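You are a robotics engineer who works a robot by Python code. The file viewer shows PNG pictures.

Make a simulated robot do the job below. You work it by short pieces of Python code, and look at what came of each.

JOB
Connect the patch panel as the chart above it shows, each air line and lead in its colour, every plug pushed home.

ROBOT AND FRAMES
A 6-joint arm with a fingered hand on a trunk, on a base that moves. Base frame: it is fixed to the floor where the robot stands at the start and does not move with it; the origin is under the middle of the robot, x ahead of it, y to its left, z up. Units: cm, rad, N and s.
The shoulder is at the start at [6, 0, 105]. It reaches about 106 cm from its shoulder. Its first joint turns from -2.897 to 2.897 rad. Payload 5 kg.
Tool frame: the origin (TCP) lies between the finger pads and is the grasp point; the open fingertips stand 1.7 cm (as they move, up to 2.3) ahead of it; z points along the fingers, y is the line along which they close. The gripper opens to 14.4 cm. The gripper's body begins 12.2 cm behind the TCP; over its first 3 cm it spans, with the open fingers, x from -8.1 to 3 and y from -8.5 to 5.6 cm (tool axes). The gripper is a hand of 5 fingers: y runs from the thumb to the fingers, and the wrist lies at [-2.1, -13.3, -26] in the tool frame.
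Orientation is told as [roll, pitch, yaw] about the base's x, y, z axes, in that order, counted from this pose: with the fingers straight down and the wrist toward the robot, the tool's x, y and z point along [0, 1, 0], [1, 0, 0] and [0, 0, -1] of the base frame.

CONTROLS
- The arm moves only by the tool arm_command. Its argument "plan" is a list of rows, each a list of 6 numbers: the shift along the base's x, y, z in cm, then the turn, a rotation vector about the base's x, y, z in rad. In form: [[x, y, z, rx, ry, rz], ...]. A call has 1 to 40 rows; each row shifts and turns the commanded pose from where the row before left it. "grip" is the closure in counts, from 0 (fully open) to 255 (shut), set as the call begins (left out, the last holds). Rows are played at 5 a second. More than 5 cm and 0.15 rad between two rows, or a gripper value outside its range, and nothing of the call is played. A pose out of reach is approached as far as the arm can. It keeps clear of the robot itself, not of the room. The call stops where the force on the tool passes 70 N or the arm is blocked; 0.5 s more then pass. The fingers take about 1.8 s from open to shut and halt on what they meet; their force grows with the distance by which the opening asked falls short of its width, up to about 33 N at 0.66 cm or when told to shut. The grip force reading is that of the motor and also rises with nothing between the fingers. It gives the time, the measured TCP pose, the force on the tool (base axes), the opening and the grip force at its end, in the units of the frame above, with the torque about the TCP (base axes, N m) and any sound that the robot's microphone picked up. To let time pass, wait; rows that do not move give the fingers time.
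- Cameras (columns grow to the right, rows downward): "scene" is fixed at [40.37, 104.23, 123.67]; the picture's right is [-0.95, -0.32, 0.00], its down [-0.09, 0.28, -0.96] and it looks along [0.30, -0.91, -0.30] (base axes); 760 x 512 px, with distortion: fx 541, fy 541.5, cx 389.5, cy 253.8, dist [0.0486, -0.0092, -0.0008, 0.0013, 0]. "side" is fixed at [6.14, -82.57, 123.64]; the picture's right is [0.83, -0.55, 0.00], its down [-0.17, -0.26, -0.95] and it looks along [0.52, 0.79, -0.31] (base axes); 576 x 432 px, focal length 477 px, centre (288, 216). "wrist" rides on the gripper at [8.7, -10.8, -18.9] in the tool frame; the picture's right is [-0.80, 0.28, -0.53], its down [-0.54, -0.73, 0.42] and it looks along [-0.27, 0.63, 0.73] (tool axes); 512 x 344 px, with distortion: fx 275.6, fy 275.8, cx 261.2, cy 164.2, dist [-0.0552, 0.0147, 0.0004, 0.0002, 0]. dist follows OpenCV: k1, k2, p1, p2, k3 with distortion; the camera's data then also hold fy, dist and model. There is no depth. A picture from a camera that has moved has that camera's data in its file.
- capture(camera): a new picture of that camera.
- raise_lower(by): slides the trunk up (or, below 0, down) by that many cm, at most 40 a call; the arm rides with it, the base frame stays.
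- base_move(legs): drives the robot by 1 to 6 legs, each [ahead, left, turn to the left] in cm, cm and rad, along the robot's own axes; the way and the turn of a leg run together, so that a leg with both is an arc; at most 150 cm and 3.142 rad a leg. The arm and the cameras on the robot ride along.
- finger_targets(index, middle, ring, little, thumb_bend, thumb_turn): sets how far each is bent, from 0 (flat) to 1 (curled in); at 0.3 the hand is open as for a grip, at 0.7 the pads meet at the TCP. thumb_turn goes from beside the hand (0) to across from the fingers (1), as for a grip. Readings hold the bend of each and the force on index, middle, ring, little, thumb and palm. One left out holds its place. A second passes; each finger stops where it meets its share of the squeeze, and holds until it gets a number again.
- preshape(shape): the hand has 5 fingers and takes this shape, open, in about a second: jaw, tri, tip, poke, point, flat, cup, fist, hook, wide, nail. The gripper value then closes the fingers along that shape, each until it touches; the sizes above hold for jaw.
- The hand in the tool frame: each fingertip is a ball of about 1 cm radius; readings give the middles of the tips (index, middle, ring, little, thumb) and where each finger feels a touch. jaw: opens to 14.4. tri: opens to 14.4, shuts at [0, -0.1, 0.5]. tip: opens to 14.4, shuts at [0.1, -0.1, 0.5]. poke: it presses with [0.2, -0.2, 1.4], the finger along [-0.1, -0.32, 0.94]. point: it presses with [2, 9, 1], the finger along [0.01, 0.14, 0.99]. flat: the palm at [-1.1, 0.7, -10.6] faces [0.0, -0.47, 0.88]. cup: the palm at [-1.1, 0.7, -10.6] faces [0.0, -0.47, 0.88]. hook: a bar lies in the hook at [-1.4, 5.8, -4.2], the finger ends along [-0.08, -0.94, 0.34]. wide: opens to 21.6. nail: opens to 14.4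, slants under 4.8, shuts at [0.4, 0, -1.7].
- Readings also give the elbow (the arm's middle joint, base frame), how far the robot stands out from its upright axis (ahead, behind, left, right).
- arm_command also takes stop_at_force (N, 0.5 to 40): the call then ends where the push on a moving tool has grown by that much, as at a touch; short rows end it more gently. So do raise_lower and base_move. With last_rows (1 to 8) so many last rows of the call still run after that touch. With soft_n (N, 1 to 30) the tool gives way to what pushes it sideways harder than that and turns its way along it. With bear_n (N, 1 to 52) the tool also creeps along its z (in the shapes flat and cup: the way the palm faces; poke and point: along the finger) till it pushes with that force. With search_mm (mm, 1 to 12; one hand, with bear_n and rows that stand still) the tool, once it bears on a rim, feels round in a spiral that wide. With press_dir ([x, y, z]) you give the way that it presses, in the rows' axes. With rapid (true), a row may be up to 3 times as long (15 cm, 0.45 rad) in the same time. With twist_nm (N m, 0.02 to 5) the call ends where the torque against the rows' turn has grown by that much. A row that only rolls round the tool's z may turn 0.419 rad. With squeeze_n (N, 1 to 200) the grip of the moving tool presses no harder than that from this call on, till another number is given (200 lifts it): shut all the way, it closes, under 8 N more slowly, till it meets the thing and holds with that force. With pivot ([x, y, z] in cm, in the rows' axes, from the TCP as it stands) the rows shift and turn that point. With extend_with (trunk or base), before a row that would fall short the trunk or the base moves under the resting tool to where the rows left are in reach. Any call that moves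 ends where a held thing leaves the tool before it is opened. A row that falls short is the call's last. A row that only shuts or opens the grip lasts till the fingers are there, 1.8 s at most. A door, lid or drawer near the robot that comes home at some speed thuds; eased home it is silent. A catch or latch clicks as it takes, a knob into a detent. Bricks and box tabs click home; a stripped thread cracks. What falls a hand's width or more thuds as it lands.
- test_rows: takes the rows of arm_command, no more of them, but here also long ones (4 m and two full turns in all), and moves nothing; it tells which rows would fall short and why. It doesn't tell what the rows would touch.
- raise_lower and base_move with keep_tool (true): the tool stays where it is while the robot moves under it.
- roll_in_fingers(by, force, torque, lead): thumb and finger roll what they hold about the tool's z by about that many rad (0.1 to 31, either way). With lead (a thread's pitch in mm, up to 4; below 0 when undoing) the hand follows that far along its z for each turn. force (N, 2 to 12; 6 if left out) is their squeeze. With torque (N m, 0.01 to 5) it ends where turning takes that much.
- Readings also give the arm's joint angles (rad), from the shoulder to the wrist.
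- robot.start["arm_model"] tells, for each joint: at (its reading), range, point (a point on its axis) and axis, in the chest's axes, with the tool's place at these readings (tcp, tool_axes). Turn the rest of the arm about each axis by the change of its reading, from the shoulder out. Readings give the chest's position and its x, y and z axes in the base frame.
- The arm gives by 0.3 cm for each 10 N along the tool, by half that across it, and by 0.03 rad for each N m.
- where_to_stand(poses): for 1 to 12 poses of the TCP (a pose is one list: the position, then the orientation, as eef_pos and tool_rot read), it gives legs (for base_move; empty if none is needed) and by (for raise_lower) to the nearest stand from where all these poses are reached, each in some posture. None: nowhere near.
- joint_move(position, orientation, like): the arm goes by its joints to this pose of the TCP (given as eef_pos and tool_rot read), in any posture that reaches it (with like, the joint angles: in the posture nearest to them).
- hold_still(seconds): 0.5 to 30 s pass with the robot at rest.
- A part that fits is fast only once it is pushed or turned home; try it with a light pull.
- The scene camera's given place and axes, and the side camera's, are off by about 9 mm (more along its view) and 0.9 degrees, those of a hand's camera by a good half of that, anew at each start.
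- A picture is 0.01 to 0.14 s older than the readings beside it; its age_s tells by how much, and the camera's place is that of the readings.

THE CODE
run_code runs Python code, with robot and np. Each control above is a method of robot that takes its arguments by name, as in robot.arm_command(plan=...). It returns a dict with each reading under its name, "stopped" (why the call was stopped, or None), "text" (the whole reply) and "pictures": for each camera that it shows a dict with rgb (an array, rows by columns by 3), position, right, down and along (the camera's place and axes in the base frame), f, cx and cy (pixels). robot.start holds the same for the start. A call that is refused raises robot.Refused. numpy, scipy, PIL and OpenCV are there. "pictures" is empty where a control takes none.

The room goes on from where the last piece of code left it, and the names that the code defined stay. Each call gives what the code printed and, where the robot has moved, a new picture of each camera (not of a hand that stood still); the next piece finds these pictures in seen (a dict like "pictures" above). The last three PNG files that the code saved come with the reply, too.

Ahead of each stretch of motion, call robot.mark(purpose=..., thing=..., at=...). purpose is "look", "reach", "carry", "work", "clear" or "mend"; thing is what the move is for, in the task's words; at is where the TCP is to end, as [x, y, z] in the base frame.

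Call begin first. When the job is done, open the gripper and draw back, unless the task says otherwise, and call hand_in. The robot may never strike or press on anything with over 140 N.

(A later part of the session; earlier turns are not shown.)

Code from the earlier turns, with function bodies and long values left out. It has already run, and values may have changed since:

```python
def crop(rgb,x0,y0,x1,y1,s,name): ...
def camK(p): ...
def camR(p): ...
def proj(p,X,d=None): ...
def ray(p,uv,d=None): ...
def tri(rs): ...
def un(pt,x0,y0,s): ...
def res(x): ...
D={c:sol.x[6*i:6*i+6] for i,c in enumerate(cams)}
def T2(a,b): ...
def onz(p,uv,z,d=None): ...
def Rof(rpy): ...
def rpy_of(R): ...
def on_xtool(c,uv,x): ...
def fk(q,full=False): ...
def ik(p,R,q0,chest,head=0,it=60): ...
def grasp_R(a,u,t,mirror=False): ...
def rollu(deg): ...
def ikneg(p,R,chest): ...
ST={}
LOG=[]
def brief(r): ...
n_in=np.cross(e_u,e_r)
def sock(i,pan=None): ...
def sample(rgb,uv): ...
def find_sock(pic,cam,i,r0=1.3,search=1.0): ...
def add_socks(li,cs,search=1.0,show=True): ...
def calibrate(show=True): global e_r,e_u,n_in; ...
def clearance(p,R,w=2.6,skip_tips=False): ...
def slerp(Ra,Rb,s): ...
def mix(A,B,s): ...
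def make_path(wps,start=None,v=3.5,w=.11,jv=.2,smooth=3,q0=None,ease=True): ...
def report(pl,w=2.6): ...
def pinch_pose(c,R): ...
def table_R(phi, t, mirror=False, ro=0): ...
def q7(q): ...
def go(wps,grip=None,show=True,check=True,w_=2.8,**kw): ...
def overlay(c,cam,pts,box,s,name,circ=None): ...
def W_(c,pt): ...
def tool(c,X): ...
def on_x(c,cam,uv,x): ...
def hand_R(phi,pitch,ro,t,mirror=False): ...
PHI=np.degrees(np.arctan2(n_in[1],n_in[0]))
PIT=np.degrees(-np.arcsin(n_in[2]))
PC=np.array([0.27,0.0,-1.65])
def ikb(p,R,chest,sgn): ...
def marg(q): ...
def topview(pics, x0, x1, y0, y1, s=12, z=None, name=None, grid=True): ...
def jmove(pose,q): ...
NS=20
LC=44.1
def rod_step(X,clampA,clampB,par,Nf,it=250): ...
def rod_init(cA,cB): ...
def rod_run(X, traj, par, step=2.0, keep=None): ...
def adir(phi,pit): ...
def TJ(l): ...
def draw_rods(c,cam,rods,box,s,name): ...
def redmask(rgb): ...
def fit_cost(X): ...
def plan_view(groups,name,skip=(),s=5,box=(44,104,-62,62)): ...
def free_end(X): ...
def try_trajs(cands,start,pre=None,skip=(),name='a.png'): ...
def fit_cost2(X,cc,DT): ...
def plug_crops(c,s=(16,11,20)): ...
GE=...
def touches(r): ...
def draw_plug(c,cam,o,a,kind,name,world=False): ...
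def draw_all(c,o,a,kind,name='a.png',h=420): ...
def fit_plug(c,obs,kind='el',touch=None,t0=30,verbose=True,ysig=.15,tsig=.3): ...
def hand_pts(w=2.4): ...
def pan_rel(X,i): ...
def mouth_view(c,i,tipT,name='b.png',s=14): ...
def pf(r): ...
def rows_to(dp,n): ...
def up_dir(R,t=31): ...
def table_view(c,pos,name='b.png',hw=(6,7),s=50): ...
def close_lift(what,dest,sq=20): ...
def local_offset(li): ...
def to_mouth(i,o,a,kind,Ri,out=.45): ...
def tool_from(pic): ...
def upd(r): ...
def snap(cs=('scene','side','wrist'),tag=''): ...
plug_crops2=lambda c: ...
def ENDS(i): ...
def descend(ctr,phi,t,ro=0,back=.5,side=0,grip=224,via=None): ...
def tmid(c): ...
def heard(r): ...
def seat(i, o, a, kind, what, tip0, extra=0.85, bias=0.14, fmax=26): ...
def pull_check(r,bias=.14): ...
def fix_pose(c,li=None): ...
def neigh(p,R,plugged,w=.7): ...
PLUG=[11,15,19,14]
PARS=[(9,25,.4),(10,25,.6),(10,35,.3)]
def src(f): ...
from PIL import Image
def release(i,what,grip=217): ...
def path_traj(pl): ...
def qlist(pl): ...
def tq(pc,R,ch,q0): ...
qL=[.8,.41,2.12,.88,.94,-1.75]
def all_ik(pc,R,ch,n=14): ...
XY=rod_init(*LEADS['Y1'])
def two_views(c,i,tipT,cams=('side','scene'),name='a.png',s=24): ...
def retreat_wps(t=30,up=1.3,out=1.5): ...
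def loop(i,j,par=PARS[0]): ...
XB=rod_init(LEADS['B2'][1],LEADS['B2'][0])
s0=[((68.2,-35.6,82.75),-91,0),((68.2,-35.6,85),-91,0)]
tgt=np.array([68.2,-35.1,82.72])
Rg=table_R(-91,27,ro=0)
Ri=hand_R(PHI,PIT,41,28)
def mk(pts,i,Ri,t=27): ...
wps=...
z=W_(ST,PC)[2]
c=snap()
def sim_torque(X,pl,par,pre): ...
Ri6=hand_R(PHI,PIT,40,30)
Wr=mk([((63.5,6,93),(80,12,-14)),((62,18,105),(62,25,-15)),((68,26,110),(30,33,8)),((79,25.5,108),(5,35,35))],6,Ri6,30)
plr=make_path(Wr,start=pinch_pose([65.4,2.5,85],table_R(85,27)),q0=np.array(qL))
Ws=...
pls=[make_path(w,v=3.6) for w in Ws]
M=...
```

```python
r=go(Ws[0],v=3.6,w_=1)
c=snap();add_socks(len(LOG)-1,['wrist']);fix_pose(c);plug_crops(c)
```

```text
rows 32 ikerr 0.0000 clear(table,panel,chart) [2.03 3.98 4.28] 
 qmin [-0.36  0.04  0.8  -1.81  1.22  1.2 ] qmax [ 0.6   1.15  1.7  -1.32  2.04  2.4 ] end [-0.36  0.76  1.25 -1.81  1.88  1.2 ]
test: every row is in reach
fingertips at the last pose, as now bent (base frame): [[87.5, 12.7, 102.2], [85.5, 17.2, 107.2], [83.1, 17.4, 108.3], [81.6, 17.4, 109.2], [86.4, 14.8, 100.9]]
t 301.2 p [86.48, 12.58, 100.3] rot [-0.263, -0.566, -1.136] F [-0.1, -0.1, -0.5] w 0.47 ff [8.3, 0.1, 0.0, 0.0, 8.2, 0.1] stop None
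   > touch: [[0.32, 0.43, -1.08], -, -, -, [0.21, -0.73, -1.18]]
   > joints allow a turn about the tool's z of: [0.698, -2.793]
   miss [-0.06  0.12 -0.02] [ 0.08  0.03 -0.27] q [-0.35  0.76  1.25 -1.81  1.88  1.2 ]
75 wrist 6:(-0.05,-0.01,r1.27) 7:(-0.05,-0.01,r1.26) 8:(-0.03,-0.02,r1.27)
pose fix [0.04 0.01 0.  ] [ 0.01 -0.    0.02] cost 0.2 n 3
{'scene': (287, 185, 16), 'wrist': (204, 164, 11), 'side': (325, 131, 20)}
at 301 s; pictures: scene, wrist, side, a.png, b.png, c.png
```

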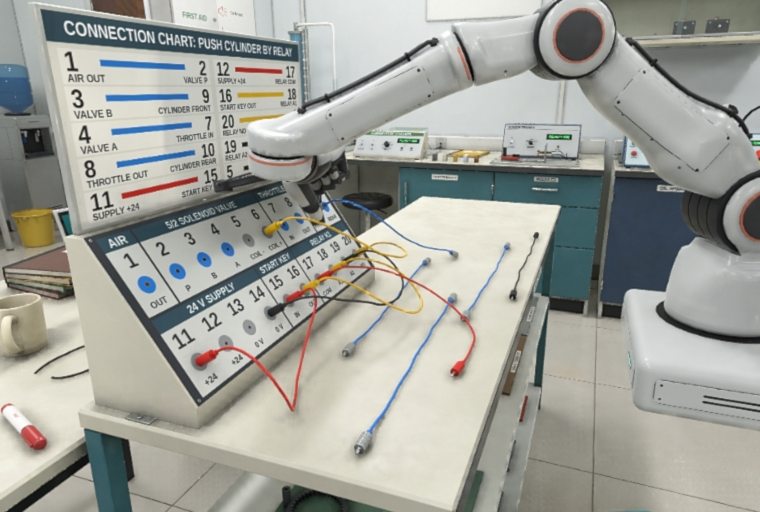

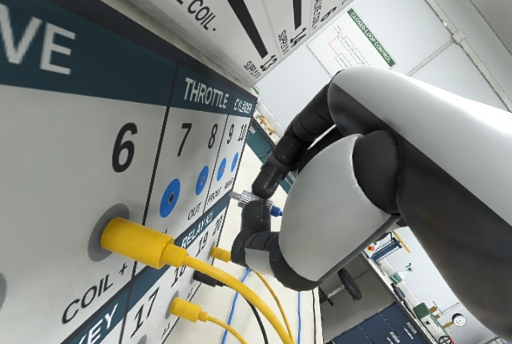

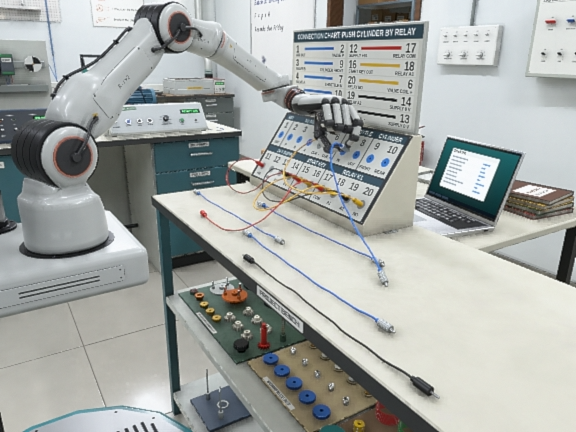

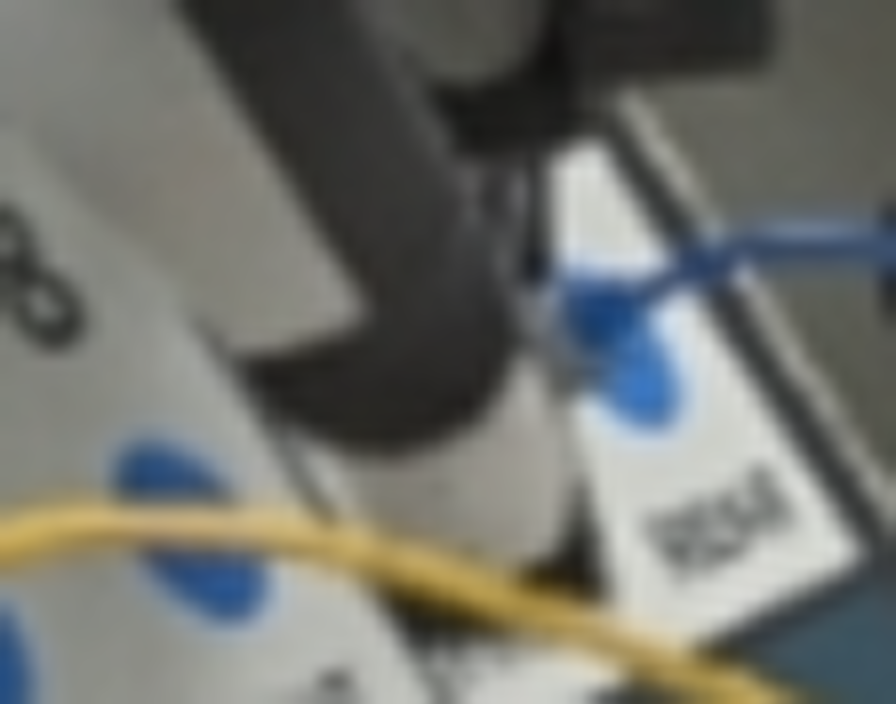

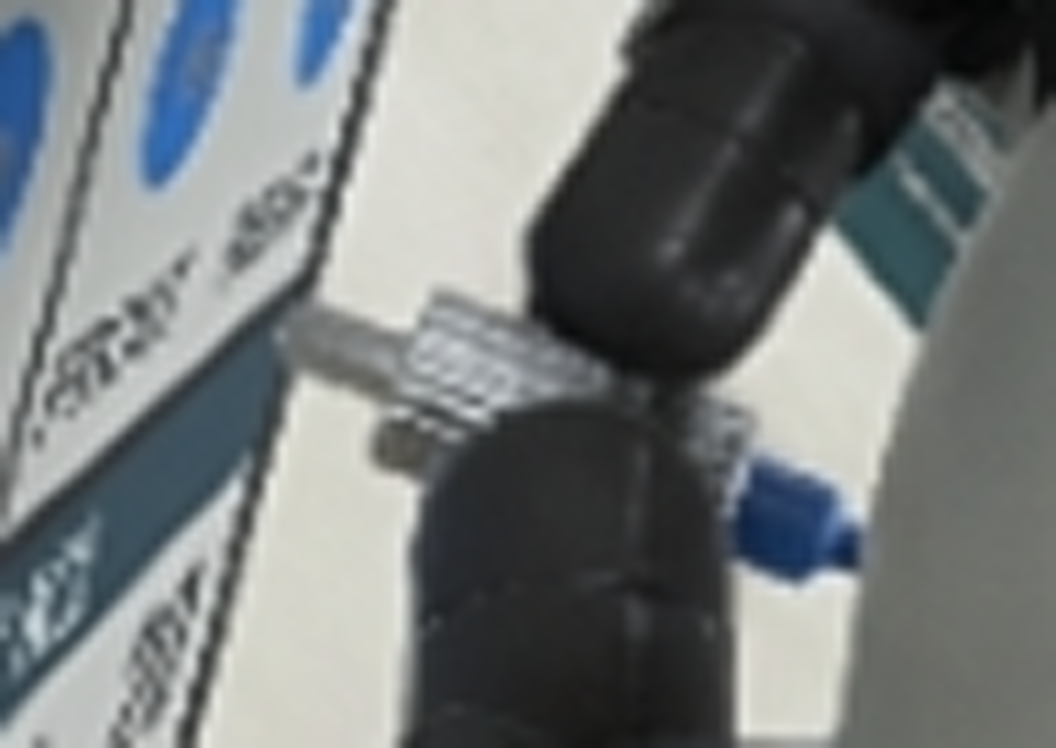

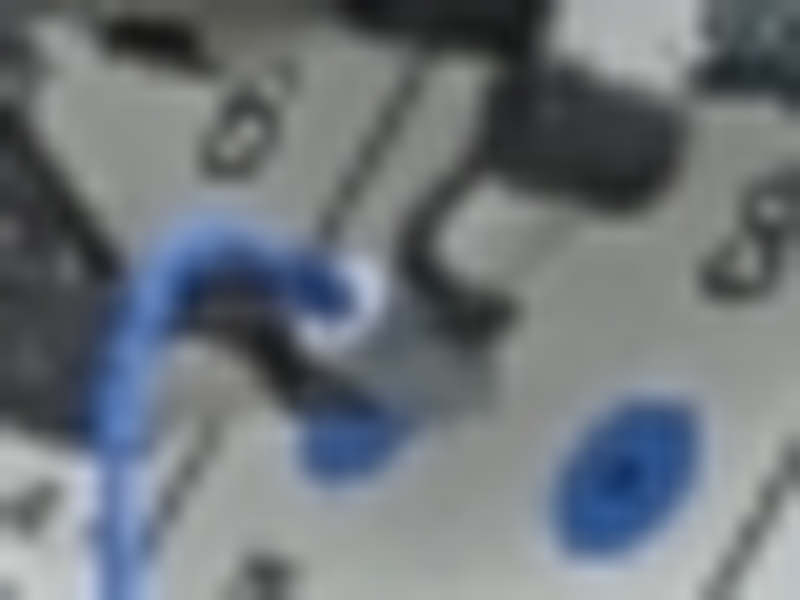

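```python
obs=[('wrist','tip',(274,327),.35),('wrist','front',(402,376),.5),('wrist','rear',(725,496),.8),('wrist','rel',(822,535),.8),('wrist','r',(460,293),.4),('wrist','r',(392,470),.4),('wrist','r',(738,405),.5),
('scene','ax',(595,312),.7),('scene','ax',(650,290),.8),('side','r',(425,415),.7),('side','ax',(320,287),.5),('side','ax',(275,265),.7)]
o,a=fit_plug(c,obs,'air',touch=tmid(c),t0=22.5,tsig=.05,ysig=.06);draw_all(c,o,a,'air')
topview([(c['side'],'side'),(c['scene'],'scene')],54,80,-34,6,s=18,z=82.72,name='b.png');
```

```text
centre [ 0.51 -0.14 -0.85] t 21.8 yaw 0.2 tip [ 2.57 -0.13 -0.02] sd [0.04 0.06 0.09 2.39 1.58] cost 3.9
at 301 s; pictures: a.png, b.png
```

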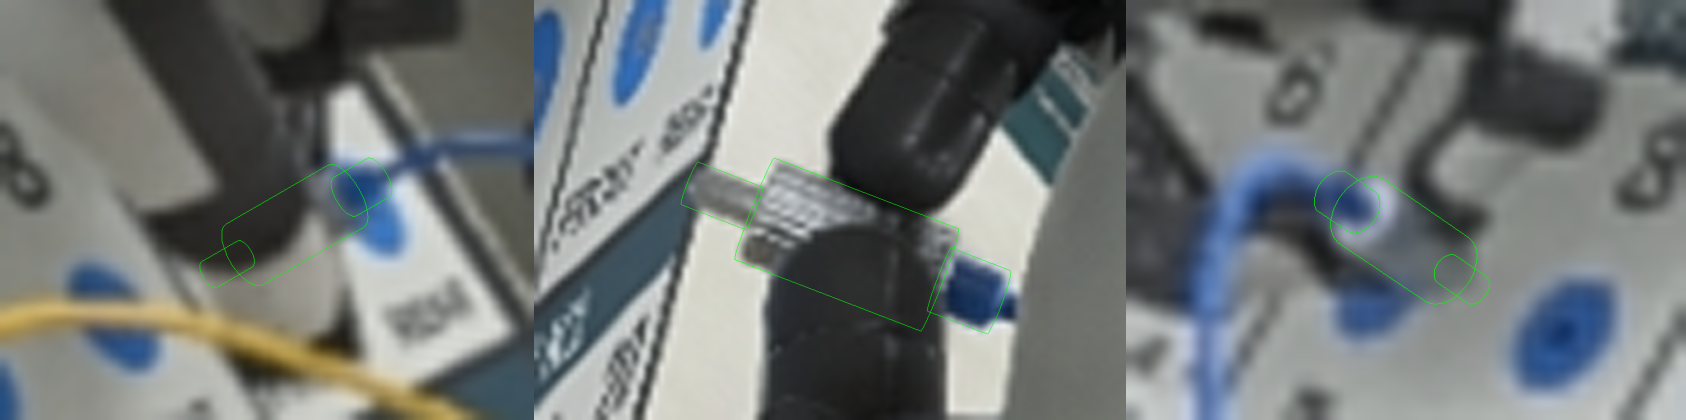

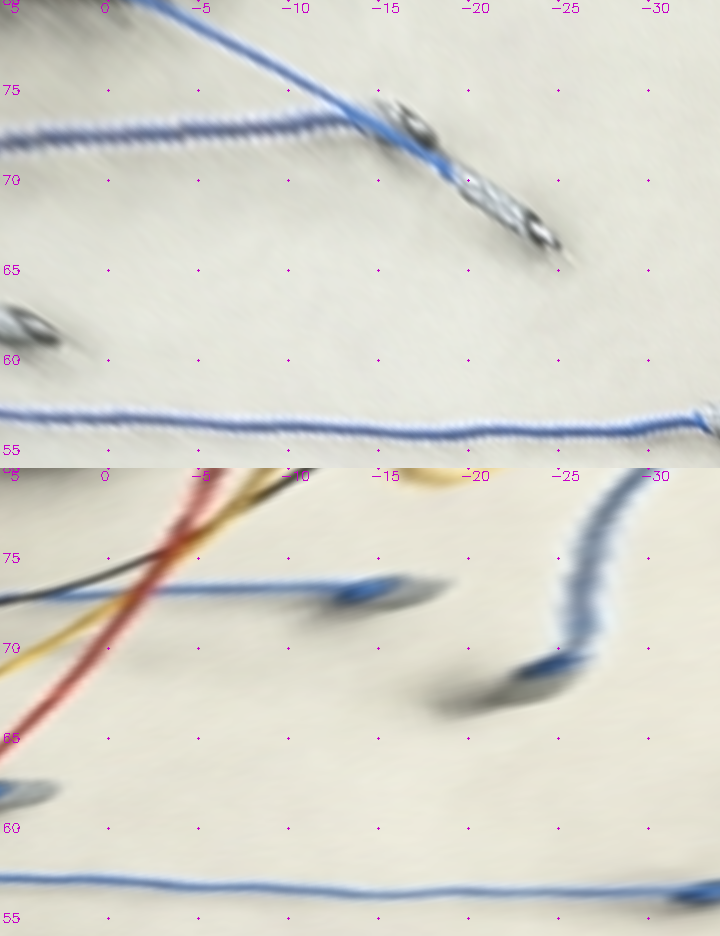

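```python
Ri=hand_R(PHI,PIT,41,27.5);p=sock(8)-1.3*n_in-Ri@o;print(neigh(p,Ri,PLUG))
c,tipT=to_mouth(8,o,a,'air',Ri,out=.5);c=snap(tag='mouth8');two_views(c,8,tipT);print(ST['r']['finger forces'])
```

```text
[(6, (1.28, 18))]
home clearance (array([15.09,  0.48,  1.1 ]), (np.int64(12), np.int64(56), np.int64(56))) misalign 5.6
tip [0.17 0.06 0.41] None [-0.5, 0.5, -0.3]
(202, 167, 12)
[8.3, 0.0, 0.1, 0.0, 8.1, 0.0]
at 305 s; pictures: scene, wrist, side, b.png, a.png
```

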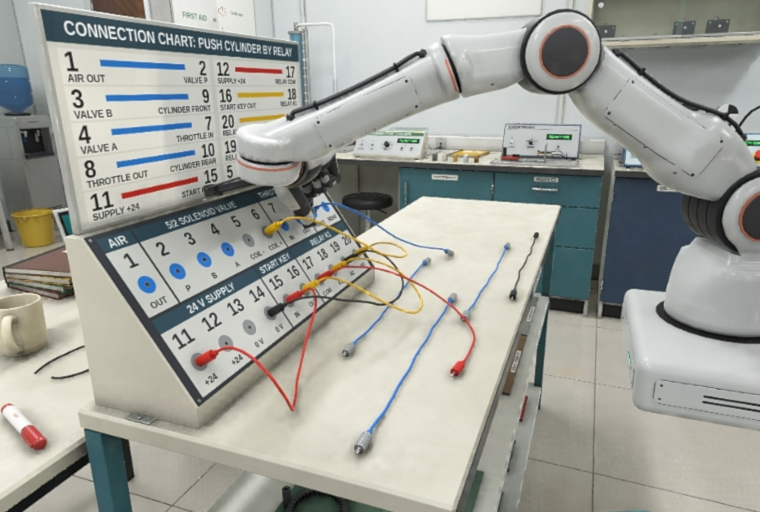

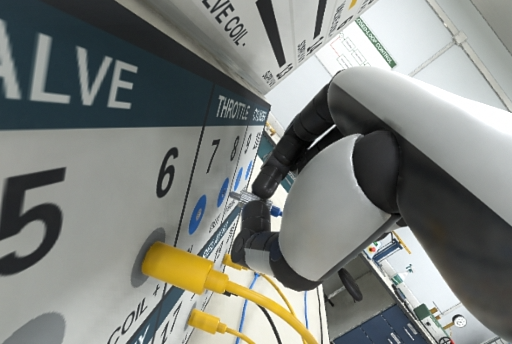

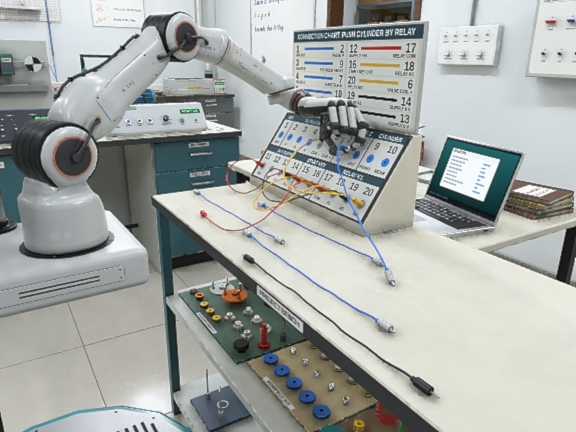

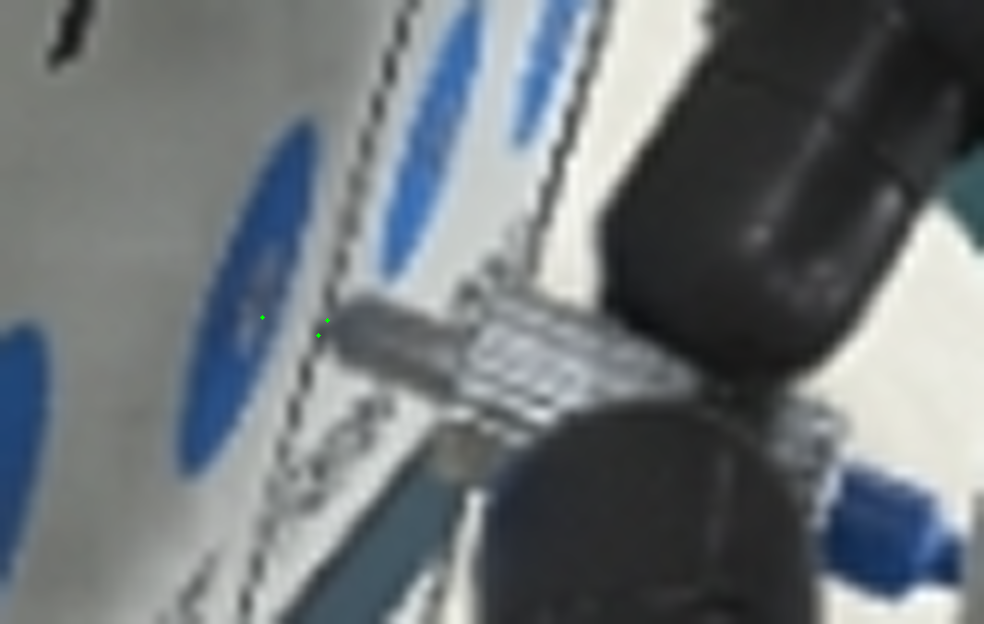

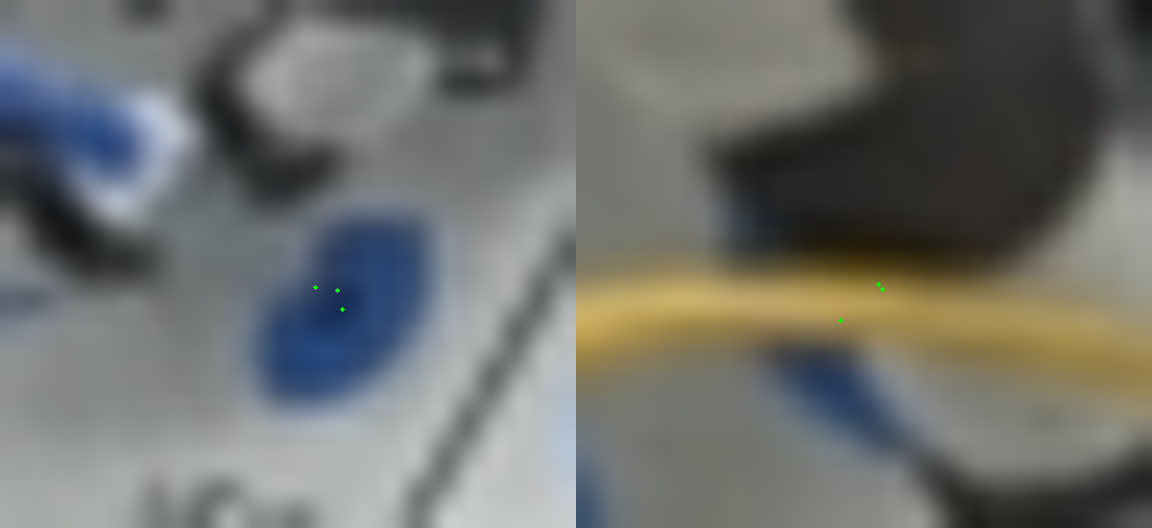

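```python
ok,r=seat(8,o,a,'air',"blue air line",[.05,0,.55])
if ok:r=pull_check(r)
c=snap();mouth_view(c,8,tipT,s=12)
topview([(c['side'],'side'),(c['scene'],'scene')],54,80,-34,6,s=18,z=82.72,name='a.png');
```

```text
entered: tip [ 0.09  0.   -0.34] F [-0.92 -0.7   3.44] None
t 309.3 p [89.96, 12.67, 98.64] rot [-0.261, -0.567, -1.14] F [-14.4, 0.4, 7.7] w 0.34 ff [29.7, 0.0, 0.0, 0.0, 31.9, 0.0] stop None
   > mean force: [-14.06, -0.06, 8.2]
   > touch: [[0.19, 0.42, -0.95], -, -, -, [0.07, -0.67, -0.97]]
   > joints allow a turn about the tool's z of: [0.349, -2.618]
   > heard: snap
centre [-0.15 -0.07  0.85] F [ 0.41 -1.35 16.22]
pull [-0.67 -0.48  3.07] []
(202, 167, 12)
at 311 s; pictures: scene, wrist, side, b.png, a.png
```

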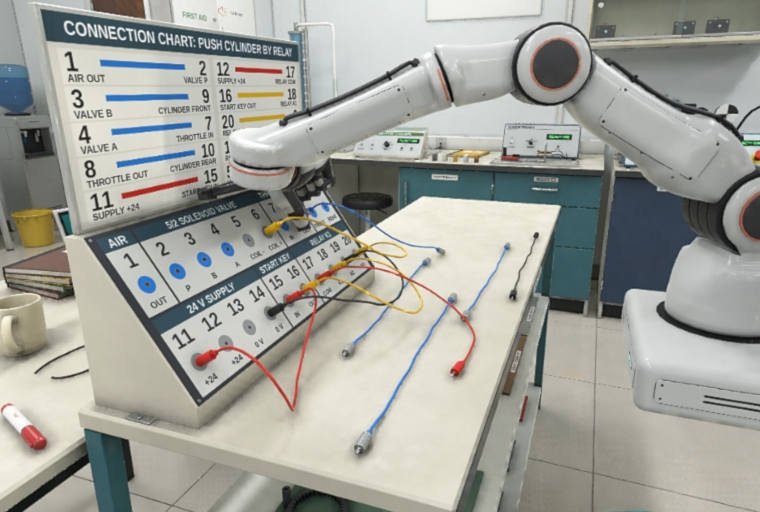

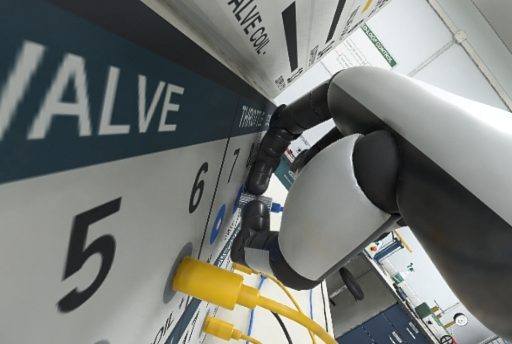

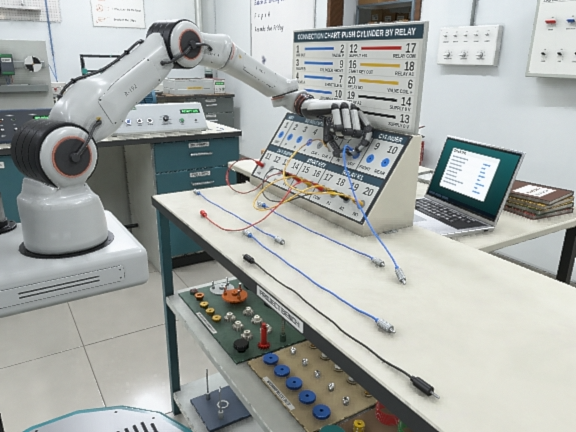

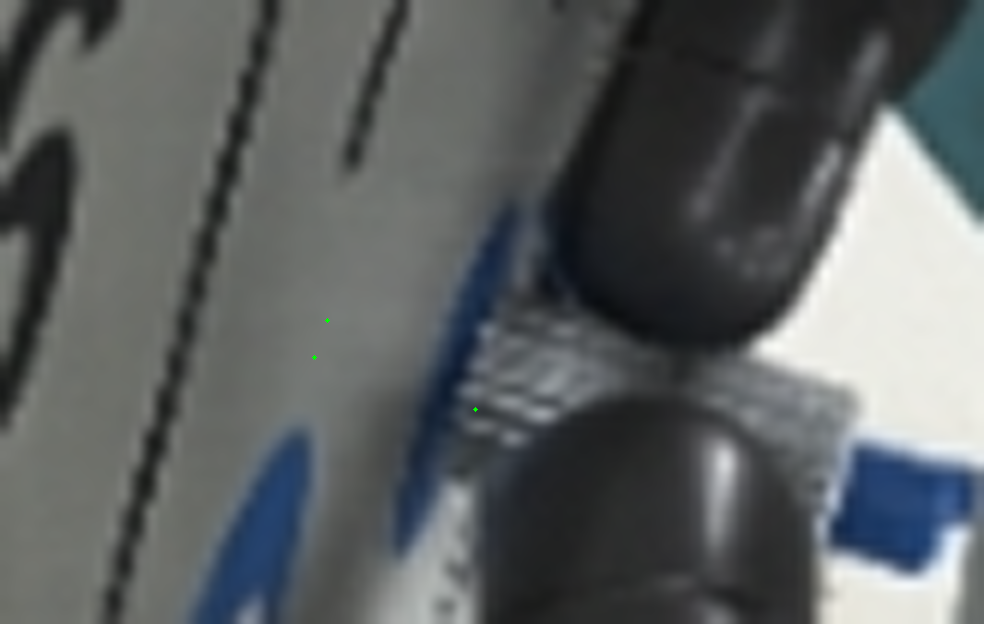

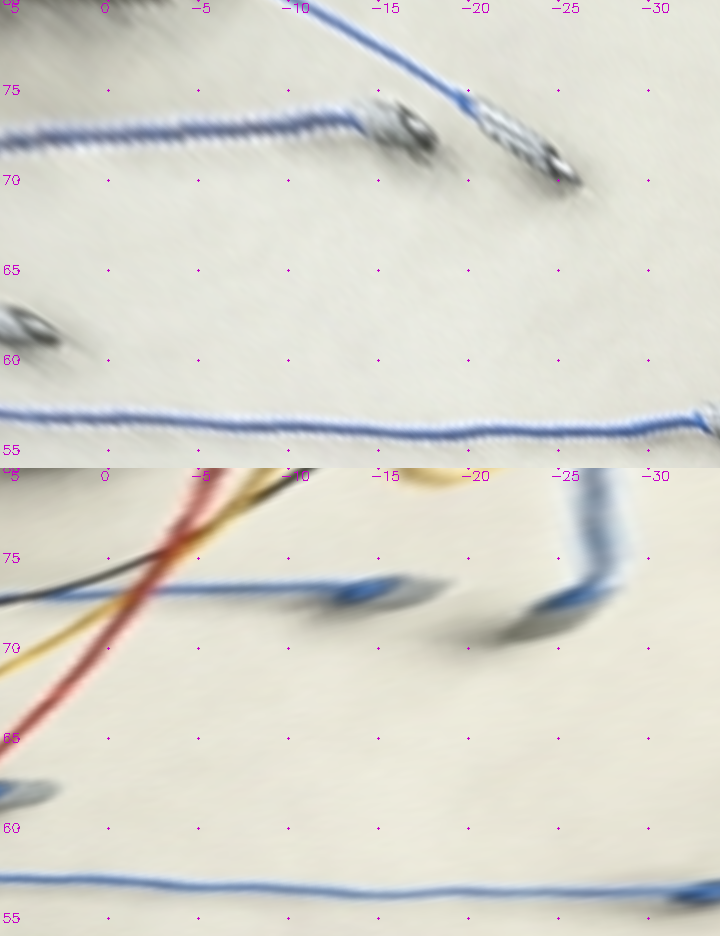

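```python
print(r['text'])
im=Image.fromarray(c['wrist']['rgb']).crop((150,60,400,300));im.resize((1000,960),Image.LANCZOS).save('a.png')
two_views(c,8,tipT,cams=('side',),name='b.png',s=30)
```

```text
t: 310.9
eef_pos: [89.62, 12.74, 98.72]
tool_rot: [-0.268, -0.566, -1.137]
force: [-3.5, 1.0, 1.2]
mean force: [-2.77, 0.74, 1.37]
moment: [-0.03, 0.04, 0.03]
width: 0.36
grip_force: 26.7
shape: nail
bend: [0.74, 1.0, 1.0, 1.0, 0.54, 1.0]
finger forces: [19.3, 0.1, 0.0, 0.1, 20.7, 0.0]
fingertips: [[0.5, 1.22, -1.54], [-1.22, -0.17, -8.61], [-3.55, -0.53, -9.53], [-5.31, -0.65, -10.15], [0.41, -1.51, -1.78]]
touch: [[0.48, 0.53, -0.97], -, -, -, [0.25, -0.66, -1.0]]
joint angles: [-0.339, 0.88, 0.0, 1.084, -1.819, 1.894, 1.141]
elbow: [46.09, 23.99, 125.68]
joints allow a turn about the tool's z of: [0.524, -2.618]
trunk travel left (down, up): [-46.9, 12.1]
robot x, y, heading: [12.22, 13.88, 0.007]
stands out: [83.6, 31.9, 31.9, 31.9]
chest position: [12.35, 14.28, 106.04]
chest axes: [[1.0, 0.0018, -0.0015], [-0.0018, 1.0, -0.0011], [0.0015, 0.0011, 1.0]]
at 311 s; pictures: a.png, b.png
```

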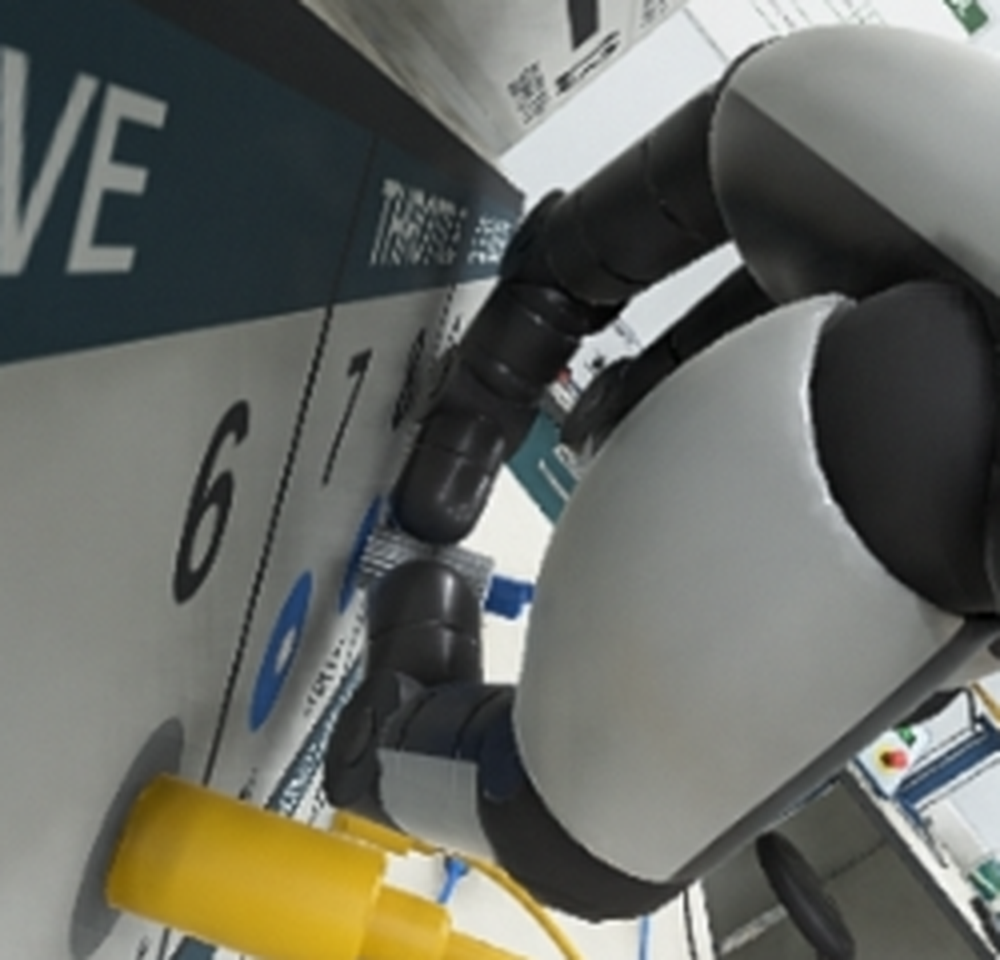

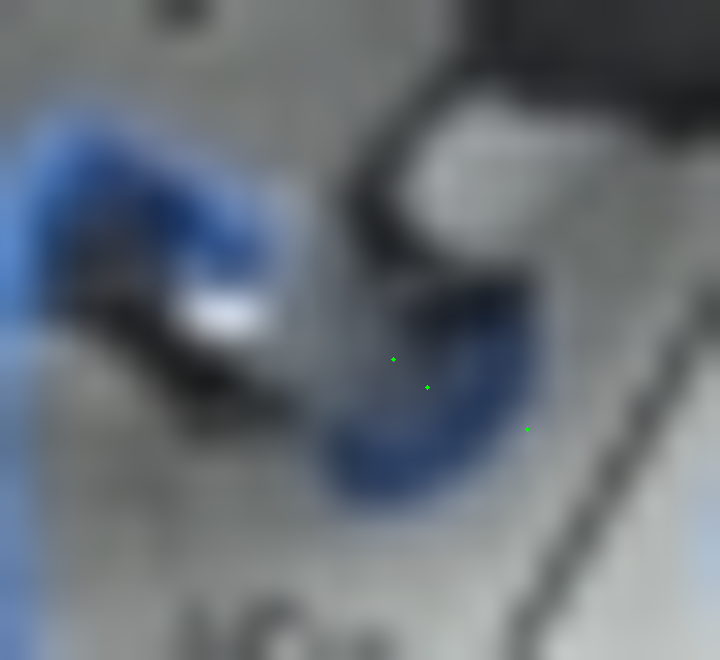

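```python
r=upd(robot.arm_command(plan=rows_to(-n_in*.26,2)+[[0]*6]*2));print('pull',pf(r),heard(r),r['width'],r['finger forces'],r['fingertips'][0],r['touch'])
c=snap();mouth_view(c,8,tipT,s=12)
for cam,nm in (('scene','a.png'),('side','c.png')):
    u=proj(c[cam],np.array([72,-22,83.5]),D[cam])[0];_,cr=overlay(c,cam,[],(u[0]-22,u[1]-20,u[0]+22,u[1]+16),20,nm);c.setdefault('crops',{})[cam]=cr
print(c['crops'])
```

```text
pull [-0.92 -2.38 -5.59] [] 0.35 [28.5, 0.0, 0.0, 0.1, 30.4, 0.0] [0.5, 1.22, -1.54] [[0.56, 0.57, -0.82], None, None, None, [0.54, -0.68, -0.88]]
(202, 167, 12)
{'wrist': (202, 167, 12), 'scene': (415, 230, 20), 'side': (373, 249, 20)}
at 314 s; pictures: scene, wrist, side, b.png, a.png, c.png
```

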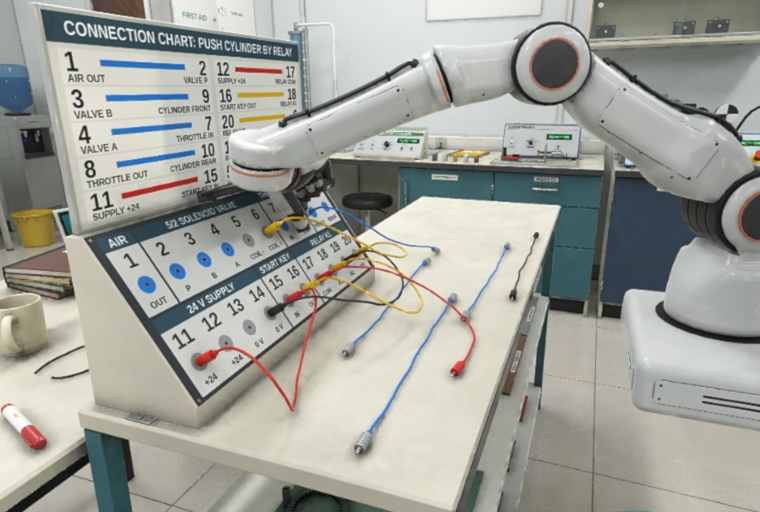

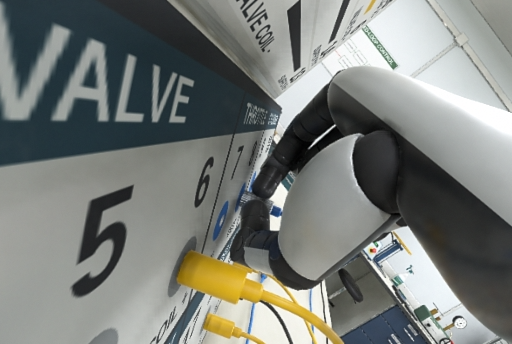

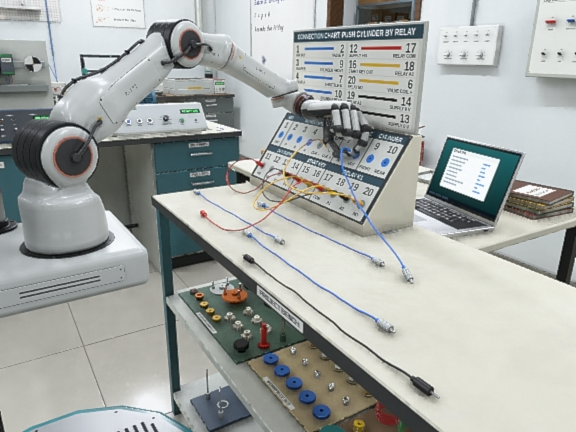

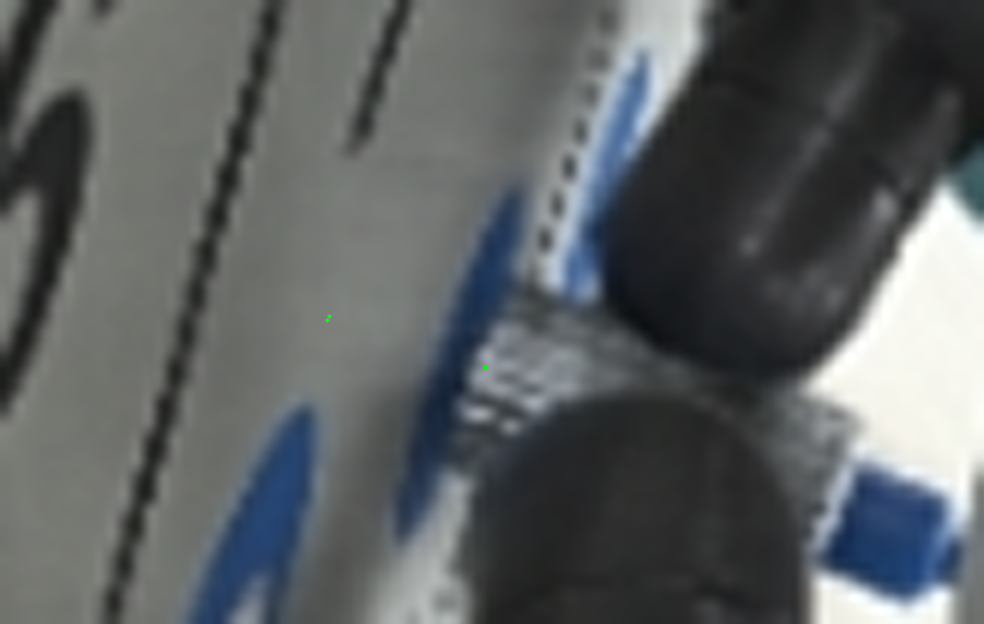

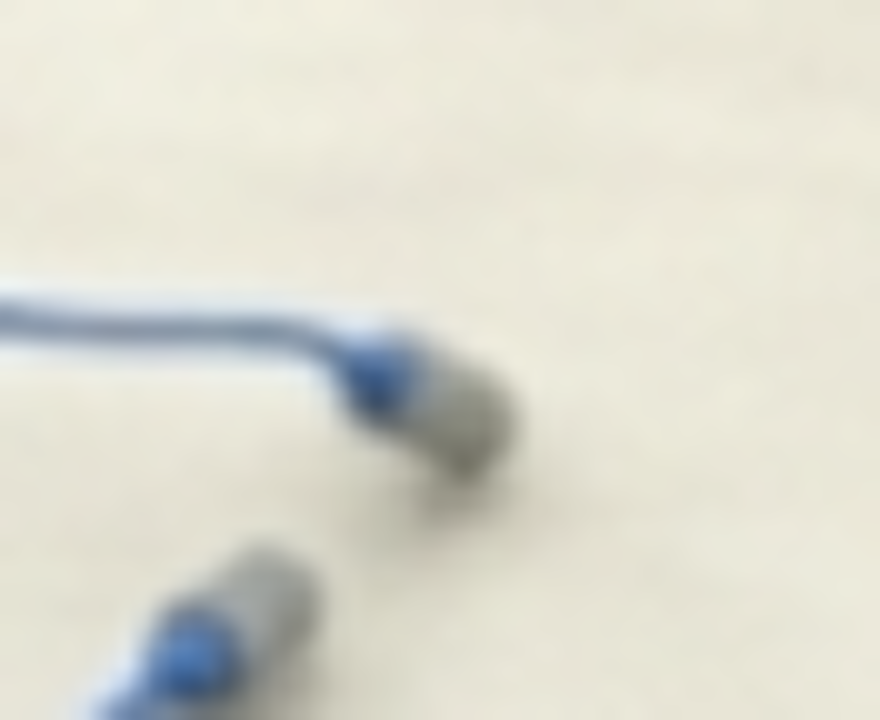

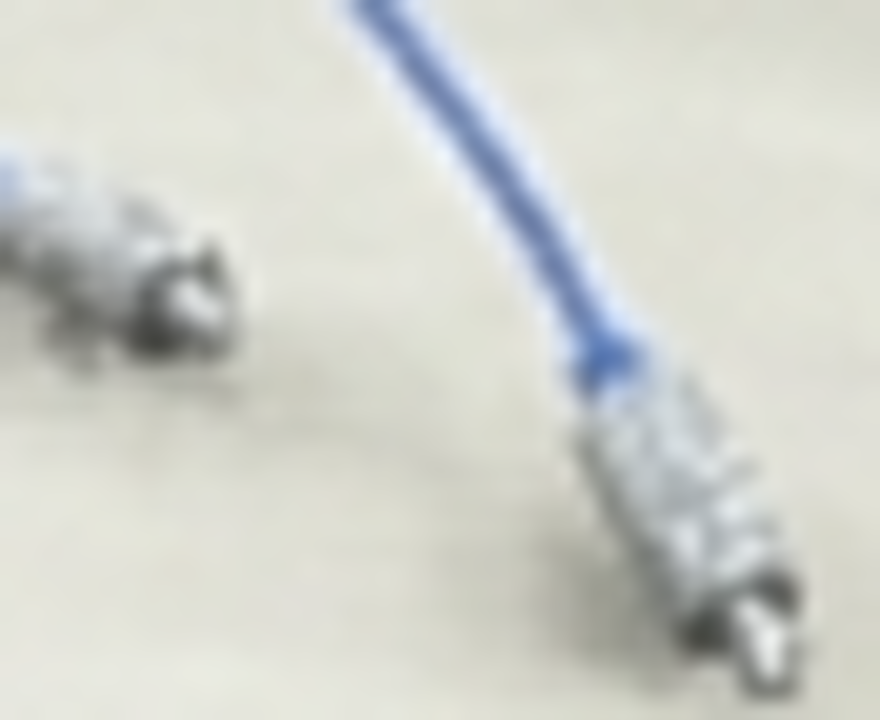

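```python
PLUG.append(8)
def tri2(c,pts):
    rs=[]
    for cam,pt in pts:
        C,v=ray(c[cam],un(pt,*c['crops'][cam]),D[cam]);rs.append((C,v[0]))
    A=sum(np.eye(3)-np.outer(v,v) for C,v in rs);b=sum((np.eye(3)-np.outer(v,v))@C for C,v in rs);X=np.linalg.solve(A,b)
    return X,[round(float(np.linalg.norm(np.cross(X-C,v))),2) for C,v in rs]
print(tri2(c,[('scene',(372,376)),('side',(607,372))]));print(tri2(c,[('scene',(468,432)),('side',(742,598))]));print(tri2(c,[('scene',(290,330)),('side',(560,280))]))
print(onz(c['side'],un((770,685),*c['crops']['side']),82.3,D['side']))
c2=snap(('side',));u=c['crops']['side'];_=overlay(c2,'side',[],(u[0],u[1],u[0]+44,u[1]+36),20,'a.png')
draw_rods(c,'side',[],(320,130,440,300),5,'b.png');draw_rods(c,'scene',[],(290,180,460,280),6,'c.png')
```

```text
(array([ 73.25, -22.57,  83.95]), [0.06, 0.06])
(array([ 72.63, -25.04,  82.61]), [0.13, 0.13])
(array([ 73.89, -21.42,  84.59]), [0.19, 0.19])
[[ 72.18 -25.97  82.3 ]]
Traceback (most recent call last):
  File "code139", line 10, in <module>
    c2=snap(('side',));u=c['crops']['side'];_=overlay(c2,'side',[],(u[0],u[1],u[0]+44,u[1]+36),20,'a.png')
  File "code54", line 16, in snap
    ST['p'],ST['R']=tool_from(out['wrist'])
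                              ~~~^^^^^^^^^
KeyError: 'wrist'
at 316 s; pictures: none, as the robot has not moved
```

```python
r=upd(robot.hold_still(seconds=4))
c=snap()
c['crops']={}
for cam,nm in (('scene','a.png'),('side','c.png')):
    u=proj(c[cam],np.array([74,-23,83.5]),D[cam])[0];_,cr=overlay(c,cam,[],(u[0]-22,u[1]-20,u[0]+22,u[1]+16),20,nm);c['crops'][cam]=cr
print(c['crops'])
for ro in (0,-10,-18):print(ro,tq([73.1,-23.3,83.9],hand_R(-104,28,ro,25),ST['chest'],[.5,1.1,.85,-1.3,2,2.3]))
```

```text
{'scene': (408, 229, 20), 'side': (384, 249, 20)}
0 (array([ 0.52,  1.32,  0.39, -1.54,  2.86,  1.44]), np.float64(0.449))
-10 (array([ 0.56,  1.2 ,  0.59, -0.93,  2.33,  2.02]), np.float64(0.0))
-18 (array([ 0.58,  1.03,  0.88, -0.65,  1.96,  2.29]), np.float64(0.0))
at 323 s; pictures: scene, wrist, side, a.png, c.png
```

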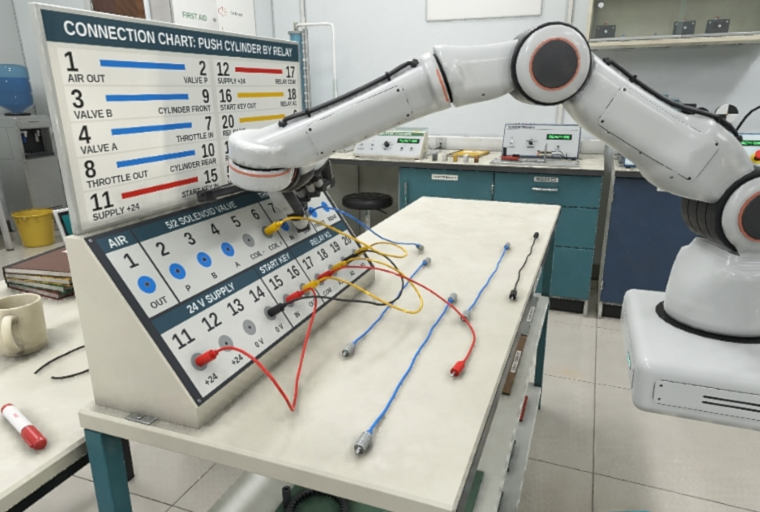

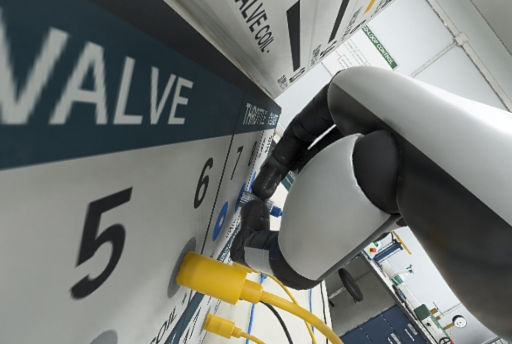

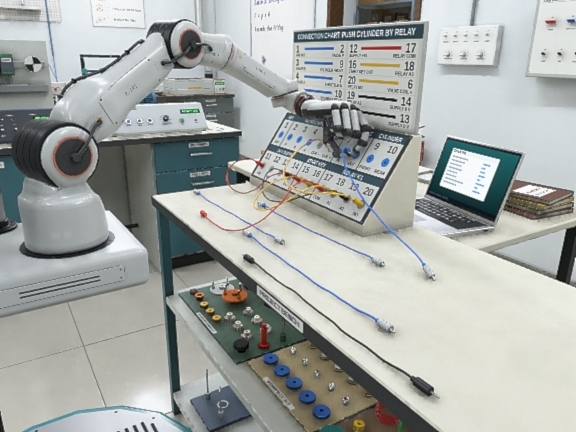

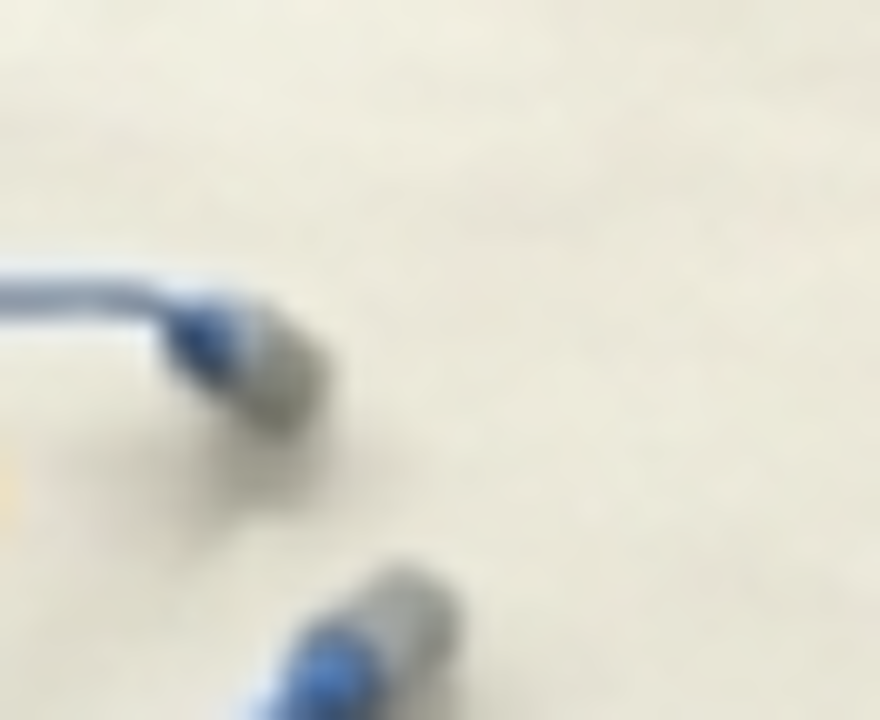

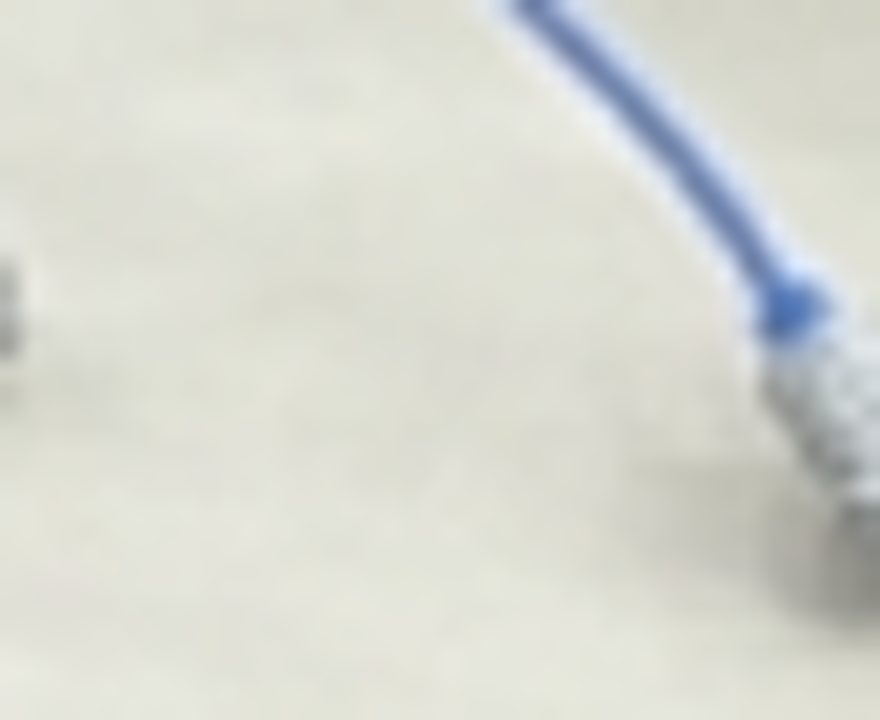

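```python
Xc,e_=tri2(c,[('scene',(200,342)),('side',(790,315))]);print(Xc,e_)
C0=np.array([88.3,13.4]);ang=lambda X:np.arctan2(X[0]-C0[0],-(X[1]-C0[1]));a1,a2=ang([73.25,-22.57]),ang(Xc);rate=(a2-a1)/8.5;Rad=np.linalg.norm(Xc[:2]-C0);print(rate*Rad,Rad)
def pred(t):
    an=a2+rate*(t-322.5);return np.array([C0[0]+(Rad+.9)*np.sin(an),C0[1]-(Rad+.9)*np.cos(an),83.85]),-104+np.degrees(an-a1)
w1=retreat_wps(t=27.5)+[pinch_pose([75.5,9,106],hand_R(-45,28,5,27))]
pl1=make_path(w1,v=4,w=.14);cl=np.array([clearance(p,R,2,True)[0] for p,R in pl1['poses']]).min(0);print(cl,pl1['err'],len(pl1['rows']))
for t_ in (335,345):
    P_,ph=pred(t_);print(P_,ph,tq(P_,hand_R(ph,28,-18,25),[13.4,-11,106],[.3,1.1,.85,-.7,2,2.3]))
assert cl.min()>0 and pl1['err']<1e-3
robot.mark(purpose="clear",thing="blue air line",at=[float(x) for x in w1[-1][0]])
r=upd(robot.arm_command(plan=[[0]*6]+pl1['rows'],grip=221));print(r['t'],r['stopped'])
P_,ph=pred(r['t']+9)
robot.mark(purpose="reach",thing="blue air line",at=[float(x) for x in P_])
r=upd(robot.base_move(legs=[[.6,-25,0]]));print(r['t'],r['stopped'],r['robot x, y, heading'])
P_,ph=pred(r['t']+7);Rg=hand_R(ph,28,-18,25)
pl2=make_path([pinch_pose(P_+[-2,1,12],hand_R(ph+10,28,-16,25)),pinch_pose(P_+[0,0,3.5],Rg)],v=4,w=.14);cl=np.array([clearance(p,R,4,True)[0] for p,R in pl2['poses']]).min(0);print(P_,ph,cl,pl2['err'],pl2['Q'][-1])
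assert cl.min()>0 and pl2['err']<1e-3
r=upd(robot.arm_command(plan=pl2['rows'],grip=196));print(r['t'],r['stopped'],r['width'])
c=snap();c['crops']={}
for cam,nm in (('scene','a.png'),('side','c.png')):
    u=proj(c[cam],P_,D[cam])[0];_,cr=overlay(c,cam,[],(u[0]-30,u[1]-26,u[0]+30,u[1]+20),16,nm);c['crops'][cam]=cr
_,c['crops']['wrist']=overlay(c,'wrist',[],(170,150,320,270),7,'b.png');print(c['crops'])
```

```text
[ 77.71 -23.75  83.94] [0.09, 0.09]
0.5384458785874124 38.63309289274967
[14.51  0.28  0.6 ] 8.523508319624158e-05 11
[ 84.21 -25.92  83.85] -87.23033040809675 (array([ 0.21,  1.04,  0.86, -0.63,  1.98,  2.35]), np.float64(0.0))
[ 89.71 -26.11  83.85] -79.24477345957139 (array([ 0.19,  1.33,  0.33, -0.86,  2.32,  2.05]), np.float64(0.045))
326.9 None
328.9 None [13.15, -11.04, 0.007]
[ 84.71 -25.97  83.85] -86.51163028272948 [ 3.26 10.19  4.74] 1.1203055583632655e-05 [ 0.21  1.06  0.75 -0.71  2.12  2.26]
331.9 None 3.04
{'scene': (364, 215, 16), 'side': (424, 235, 16), 'wrist': (170, 150, 7)}
at 332 s; pictures: scene, wrist, side, a.png, c.png, b.png
```

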